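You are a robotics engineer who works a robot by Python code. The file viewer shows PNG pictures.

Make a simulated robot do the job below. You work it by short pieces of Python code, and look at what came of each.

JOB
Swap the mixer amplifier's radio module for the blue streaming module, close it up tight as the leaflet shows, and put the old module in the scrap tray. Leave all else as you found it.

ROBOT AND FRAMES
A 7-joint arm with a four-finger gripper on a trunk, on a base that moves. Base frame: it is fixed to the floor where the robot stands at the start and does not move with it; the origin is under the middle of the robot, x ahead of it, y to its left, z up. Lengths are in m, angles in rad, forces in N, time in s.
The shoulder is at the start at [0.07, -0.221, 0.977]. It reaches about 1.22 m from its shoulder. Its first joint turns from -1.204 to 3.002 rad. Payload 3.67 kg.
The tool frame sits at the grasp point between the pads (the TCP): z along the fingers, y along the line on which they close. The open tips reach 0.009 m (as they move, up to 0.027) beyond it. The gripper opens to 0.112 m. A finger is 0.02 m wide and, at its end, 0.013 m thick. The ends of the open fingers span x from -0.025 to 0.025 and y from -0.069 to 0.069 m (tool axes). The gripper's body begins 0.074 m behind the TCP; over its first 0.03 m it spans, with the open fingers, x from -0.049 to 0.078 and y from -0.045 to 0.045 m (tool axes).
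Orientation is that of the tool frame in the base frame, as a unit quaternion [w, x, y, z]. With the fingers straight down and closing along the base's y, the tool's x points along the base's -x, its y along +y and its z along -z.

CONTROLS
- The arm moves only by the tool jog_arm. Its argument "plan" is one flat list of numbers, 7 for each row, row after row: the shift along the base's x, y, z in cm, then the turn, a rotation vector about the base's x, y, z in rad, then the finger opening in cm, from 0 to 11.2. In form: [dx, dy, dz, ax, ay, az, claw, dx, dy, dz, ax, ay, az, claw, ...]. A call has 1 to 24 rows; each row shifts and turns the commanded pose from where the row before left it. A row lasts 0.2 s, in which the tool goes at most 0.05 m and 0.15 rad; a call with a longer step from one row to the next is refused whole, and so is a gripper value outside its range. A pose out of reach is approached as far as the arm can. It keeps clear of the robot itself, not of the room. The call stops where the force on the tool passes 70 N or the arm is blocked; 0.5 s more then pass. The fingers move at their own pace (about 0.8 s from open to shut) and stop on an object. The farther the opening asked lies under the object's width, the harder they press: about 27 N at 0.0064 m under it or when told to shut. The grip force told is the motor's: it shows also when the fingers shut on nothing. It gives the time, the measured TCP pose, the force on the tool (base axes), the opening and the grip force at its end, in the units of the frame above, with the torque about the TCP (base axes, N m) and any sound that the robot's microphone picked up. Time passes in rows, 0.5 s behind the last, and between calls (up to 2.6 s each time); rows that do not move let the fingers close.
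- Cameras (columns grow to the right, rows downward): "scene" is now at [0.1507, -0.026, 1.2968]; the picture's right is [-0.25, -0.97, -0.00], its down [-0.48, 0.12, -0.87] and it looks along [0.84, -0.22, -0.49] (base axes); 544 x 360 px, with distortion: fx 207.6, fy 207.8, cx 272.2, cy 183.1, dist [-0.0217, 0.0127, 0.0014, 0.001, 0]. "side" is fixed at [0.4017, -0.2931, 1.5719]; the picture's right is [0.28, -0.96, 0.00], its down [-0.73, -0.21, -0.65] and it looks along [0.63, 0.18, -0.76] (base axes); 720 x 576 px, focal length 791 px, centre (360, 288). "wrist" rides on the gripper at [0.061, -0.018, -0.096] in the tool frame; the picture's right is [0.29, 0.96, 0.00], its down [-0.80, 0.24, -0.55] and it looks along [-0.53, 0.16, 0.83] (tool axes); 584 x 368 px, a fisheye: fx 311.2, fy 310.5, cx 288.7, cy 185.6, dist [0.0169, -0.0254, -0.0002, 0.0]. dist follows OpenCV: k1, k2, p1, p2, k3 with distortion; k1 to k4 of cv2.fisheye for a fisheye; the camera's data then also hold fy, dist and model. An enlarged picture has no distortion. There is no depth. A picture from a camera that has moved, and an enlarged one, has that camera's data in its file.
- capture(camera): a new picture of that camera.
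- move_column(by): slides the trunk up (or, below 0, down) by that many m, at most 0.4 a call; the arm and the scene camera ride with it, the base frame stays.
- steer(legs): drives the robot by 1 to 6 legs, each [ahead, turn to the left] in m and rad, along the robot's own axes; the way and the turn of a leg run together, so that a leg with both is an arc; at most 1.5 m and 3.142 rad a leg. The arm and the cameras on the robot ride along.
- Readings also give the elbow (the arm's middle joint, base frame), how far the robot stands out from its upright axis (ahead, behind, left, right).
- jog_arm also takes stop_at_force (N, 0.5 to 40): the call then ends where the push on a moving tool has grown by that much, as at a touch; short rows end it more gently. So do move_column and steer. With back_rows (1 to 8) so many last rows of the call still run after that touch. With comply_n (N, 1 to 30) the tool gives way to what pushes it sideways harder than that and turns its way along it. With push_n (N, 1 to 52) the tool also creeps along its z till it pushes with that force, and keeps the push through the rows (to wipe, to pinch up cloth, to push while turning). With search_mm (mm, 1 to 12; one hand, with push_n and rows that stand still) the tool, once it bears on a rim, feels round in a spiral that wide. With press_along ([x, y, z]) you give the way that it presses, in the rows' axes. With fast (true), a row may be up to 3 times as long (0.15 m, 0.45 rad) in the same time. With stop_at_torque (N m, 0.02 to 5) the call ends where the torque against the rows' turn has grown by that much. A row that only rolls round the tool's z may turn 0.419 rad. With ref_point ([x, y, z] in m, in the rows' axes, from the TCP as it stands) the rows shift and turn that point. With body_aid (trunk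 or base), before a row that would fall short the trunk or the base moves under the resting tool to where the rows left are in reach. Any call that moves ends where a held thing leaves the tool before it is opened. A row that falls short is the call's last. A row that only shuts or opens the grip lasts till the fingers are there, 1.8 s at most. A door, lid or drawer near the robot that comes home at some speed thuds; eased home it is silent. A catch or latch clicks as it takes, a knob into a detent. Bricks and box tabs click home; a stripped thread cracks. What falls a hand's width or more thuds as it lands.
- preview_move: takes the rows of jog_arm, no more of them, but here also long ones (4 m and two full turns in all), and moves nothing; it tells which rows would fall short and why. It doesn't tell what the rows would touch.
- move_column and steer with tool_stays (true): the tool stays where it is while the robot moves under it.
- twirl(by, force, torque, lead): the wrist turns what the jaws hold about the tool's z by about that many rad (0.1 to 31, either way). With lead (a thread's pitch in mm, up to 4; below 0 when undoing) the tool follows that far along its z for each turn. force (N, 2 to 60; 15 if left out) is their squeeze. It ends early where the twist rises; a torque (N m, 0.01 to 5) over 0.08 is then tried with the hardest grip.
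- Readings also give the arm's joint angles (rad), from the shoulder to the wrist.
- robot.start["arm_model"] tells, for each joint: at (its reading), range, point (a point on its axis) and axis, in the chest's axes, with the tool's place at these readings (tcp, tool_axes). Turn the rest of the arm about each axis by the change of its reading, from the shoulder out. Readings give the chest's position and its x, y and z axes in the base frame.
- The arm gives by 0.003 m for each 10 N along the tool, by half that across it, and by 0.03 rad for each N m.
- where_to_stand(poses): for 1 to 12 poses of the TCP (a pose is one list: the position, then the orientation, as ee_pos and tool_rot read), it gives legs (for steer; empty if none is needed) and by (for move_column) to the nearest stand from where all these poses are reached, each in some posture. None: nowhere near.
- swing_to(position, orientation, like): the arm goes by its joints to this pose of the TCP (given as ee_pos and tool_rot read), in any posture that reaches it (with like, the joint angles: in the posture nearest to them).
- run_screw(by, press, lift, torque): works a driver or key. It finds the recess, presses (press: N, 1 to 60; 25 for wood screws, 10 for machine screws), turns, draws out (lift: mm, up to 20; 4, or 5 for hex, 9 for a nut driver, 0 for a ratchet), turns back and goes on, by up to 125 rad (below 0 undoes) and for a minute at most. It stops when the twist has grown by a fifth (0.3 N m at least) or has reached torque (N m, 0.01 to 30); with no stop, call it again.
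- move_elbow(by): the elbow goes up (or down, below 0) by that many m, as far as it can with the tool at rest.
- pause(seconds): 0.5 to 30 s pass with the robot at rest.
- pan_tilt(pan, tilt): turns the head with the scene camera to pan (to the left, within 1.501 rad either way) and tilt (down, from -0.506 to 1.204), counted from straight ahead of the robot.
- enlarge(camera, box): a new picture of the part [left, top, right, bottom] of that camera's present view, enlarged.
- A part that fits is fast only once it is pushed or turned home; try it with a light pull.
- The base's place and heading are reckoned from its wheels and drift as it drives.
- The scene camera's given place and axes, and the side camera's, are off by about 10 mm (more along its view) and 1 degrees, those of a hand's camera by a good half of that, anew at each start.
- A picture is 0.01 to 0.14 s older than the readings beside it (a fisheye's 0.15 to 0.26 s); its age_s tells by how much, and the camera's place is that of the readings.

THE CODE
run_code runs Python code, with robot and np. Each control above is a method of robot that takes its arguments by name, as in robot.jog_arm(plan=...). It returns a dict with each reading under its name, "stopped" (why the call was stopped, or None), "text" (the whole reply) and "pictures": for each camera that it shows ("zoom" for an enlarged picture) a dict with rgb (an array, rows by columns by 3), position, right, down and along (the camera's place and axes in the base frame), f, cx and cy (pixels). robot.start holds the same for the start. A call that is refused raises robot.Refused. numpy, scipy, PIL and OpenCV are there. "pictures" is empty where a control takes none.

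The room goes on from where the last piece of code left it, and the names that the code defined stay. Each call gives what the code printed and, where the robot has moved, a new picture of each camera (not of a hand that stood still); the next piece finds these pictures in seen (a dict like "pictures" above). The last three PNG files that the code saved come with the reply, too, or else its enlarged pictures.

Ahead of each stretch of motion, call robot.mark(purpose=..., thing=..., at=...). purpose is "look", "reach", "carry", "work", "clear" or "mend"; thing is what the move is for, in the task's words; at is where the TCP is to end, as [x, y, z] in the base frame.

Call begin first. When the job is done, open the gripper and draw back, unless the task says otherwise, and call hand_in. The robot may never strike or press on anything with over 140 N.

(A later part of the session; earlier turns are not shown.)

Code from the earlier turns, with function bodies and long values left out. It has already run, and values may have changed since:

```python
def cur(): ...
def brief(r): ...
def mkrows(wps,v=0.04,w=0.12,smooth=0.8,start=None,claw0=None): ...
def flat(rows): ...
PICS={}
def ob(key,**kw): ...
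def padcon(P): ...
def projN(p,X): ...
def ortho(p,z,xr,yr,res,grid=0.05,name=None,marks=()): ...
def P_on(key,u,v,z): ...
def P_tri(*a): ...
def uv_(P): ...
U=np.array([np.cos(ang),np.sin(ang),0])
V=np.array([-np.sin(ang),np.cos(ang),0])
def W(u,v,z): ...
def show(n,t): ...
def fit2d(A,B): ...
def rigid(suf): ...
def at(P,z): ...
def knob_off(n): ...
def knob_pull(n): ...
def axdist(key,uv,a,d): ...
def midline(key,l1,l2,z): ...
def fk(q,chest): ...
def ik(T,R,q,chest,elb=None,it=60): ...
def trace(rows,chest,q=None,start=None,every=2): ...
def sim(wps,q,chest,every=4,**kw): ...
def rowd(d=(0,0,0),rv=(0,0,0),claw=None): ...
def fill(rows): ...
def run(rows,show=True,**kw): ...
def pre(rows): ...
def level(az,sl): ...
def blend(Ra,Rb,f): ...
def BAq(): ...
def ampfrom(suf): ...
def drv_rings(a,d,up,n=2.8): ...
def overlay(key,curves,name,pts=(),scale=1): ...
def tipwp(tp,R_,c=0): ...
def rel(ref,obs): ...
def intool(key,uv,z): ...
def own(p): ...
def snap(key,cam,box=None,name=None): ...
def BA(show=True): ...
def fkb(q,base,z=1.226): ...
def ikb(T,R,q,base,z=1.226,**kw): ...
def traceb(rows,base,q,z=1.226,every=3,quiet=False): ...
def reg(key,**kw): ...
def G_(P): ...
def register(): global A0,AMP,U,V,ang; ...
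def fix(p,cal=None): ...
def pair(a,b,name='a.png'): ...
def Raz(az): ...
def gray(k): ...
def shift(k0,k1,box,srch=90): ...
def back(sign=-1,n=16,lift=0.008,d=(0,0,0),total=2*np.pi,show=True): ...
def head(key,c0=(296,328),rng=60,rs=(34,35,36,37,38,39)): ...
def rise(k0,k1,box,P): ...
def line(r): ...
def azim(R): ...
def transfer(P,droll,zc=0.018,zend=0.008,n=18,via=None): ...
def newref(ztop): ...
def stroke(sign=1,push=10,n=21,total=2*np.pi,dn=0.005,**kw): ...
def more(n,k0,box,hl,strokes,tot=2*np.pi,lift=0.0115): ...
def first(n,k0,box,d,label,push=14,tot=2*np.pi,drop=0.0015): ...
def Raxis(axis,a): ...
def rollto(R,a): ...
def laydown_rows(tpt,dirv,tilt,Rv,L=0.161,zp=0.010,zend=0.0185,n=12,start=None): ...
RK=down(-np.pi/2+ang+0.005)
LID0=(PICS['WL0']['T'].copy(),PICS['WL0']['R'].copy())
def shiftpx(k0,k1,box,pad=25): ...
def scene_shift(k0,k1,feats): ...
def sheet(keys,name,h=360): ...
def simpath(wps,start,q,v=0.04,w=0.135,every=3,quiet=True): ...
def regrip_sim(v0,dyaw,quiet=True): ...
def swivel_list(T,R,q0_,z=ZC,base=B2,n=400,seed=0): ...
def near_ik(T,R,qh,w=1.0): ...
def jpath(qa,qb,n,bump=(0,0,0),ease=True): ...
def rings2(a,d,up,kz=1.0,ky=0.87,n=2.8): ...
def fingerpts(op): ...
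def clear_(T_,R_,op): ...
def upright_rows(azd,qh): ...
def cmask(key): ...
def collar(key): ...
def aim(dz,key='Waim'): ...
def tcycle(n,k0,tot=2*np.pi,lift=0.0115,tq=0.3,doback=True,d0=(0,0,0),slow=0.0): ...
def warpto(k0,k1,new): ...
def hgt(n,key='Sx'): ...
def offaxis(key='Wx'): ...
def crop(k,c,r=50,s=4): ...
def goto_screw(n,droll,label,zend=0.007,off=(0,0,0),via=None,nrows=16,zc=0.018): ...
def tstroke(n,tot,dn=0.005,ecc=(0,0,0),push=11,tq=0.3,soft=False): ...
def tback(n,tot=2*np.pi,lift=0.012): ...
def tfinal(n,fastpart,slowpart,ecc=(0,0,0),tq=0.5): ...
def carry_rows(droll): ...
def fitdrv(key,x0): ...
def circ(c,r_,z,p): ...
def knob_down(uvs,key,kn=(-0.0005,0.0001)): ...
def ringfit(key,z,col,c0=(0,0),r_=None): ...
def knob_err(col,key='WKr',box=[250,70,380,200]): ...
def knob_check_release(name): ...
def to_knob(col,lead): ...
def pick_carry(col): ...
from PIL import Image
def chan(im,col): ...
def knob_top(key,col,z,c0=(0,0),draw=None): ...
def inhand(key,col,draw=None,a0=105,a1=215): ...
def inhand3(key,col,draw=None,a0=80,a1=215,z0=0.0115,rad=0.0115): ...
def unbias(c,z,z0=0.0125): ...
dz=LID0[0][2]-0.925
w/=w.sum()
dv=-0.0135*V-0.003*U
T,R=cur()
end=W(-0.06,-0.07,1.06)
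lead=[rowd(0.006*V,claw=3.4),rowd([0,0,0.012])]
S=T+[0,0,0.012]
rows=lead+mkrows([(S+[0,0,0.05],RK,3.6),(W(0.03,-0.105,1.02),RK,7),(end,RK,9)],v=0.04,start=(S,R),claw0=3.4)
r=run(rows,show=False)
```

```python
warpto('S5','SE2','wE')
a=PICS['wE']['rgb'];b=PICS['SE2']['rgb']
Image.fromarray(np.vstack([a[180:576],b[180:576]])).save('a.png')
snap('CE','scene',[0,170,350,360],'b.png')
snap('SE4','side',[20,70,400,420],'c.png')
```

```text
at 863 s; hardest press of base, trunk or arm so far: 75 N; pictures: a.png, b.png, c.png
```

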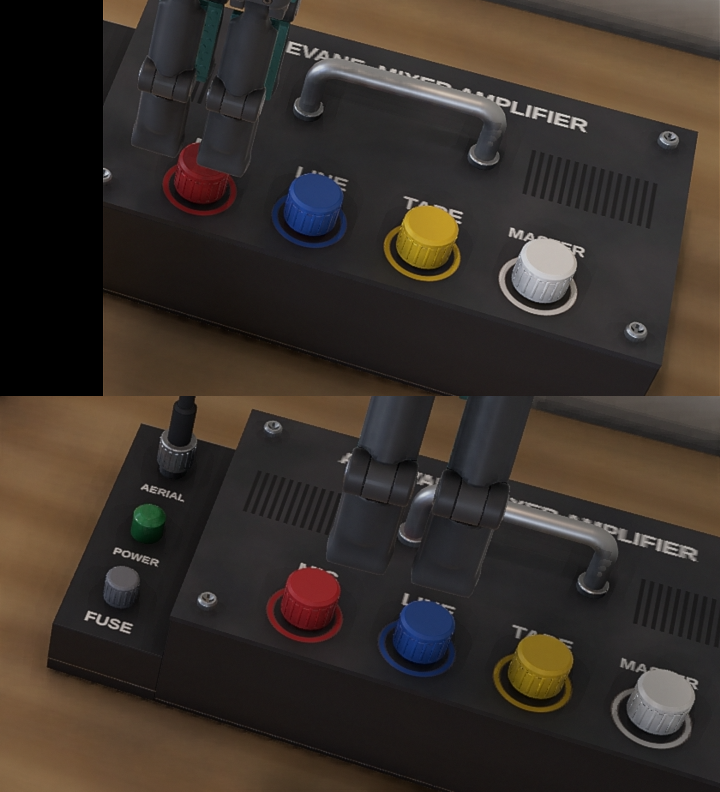

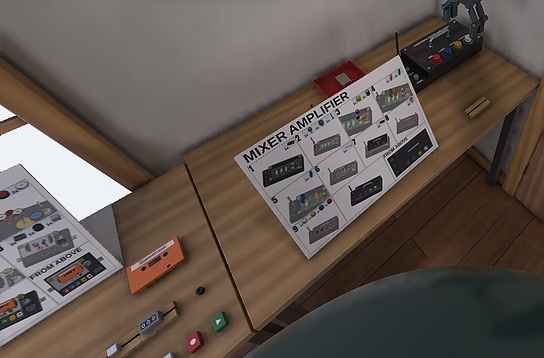

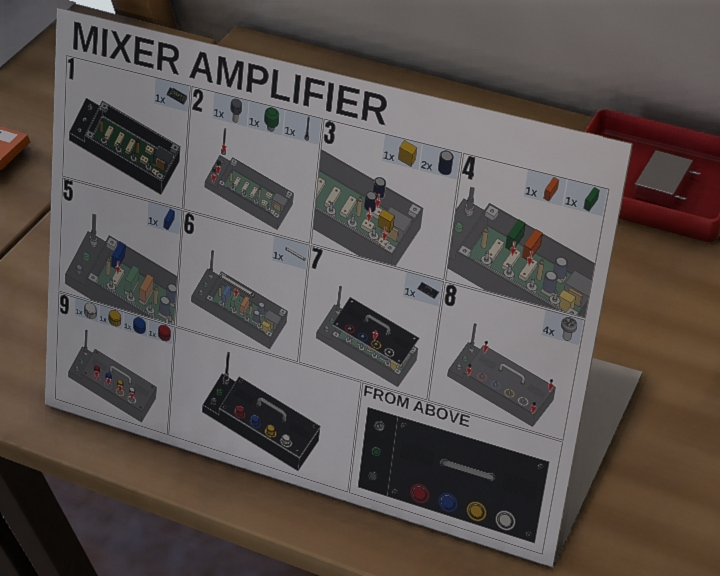

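Request:
hand_in()

```text
Handed in.
```

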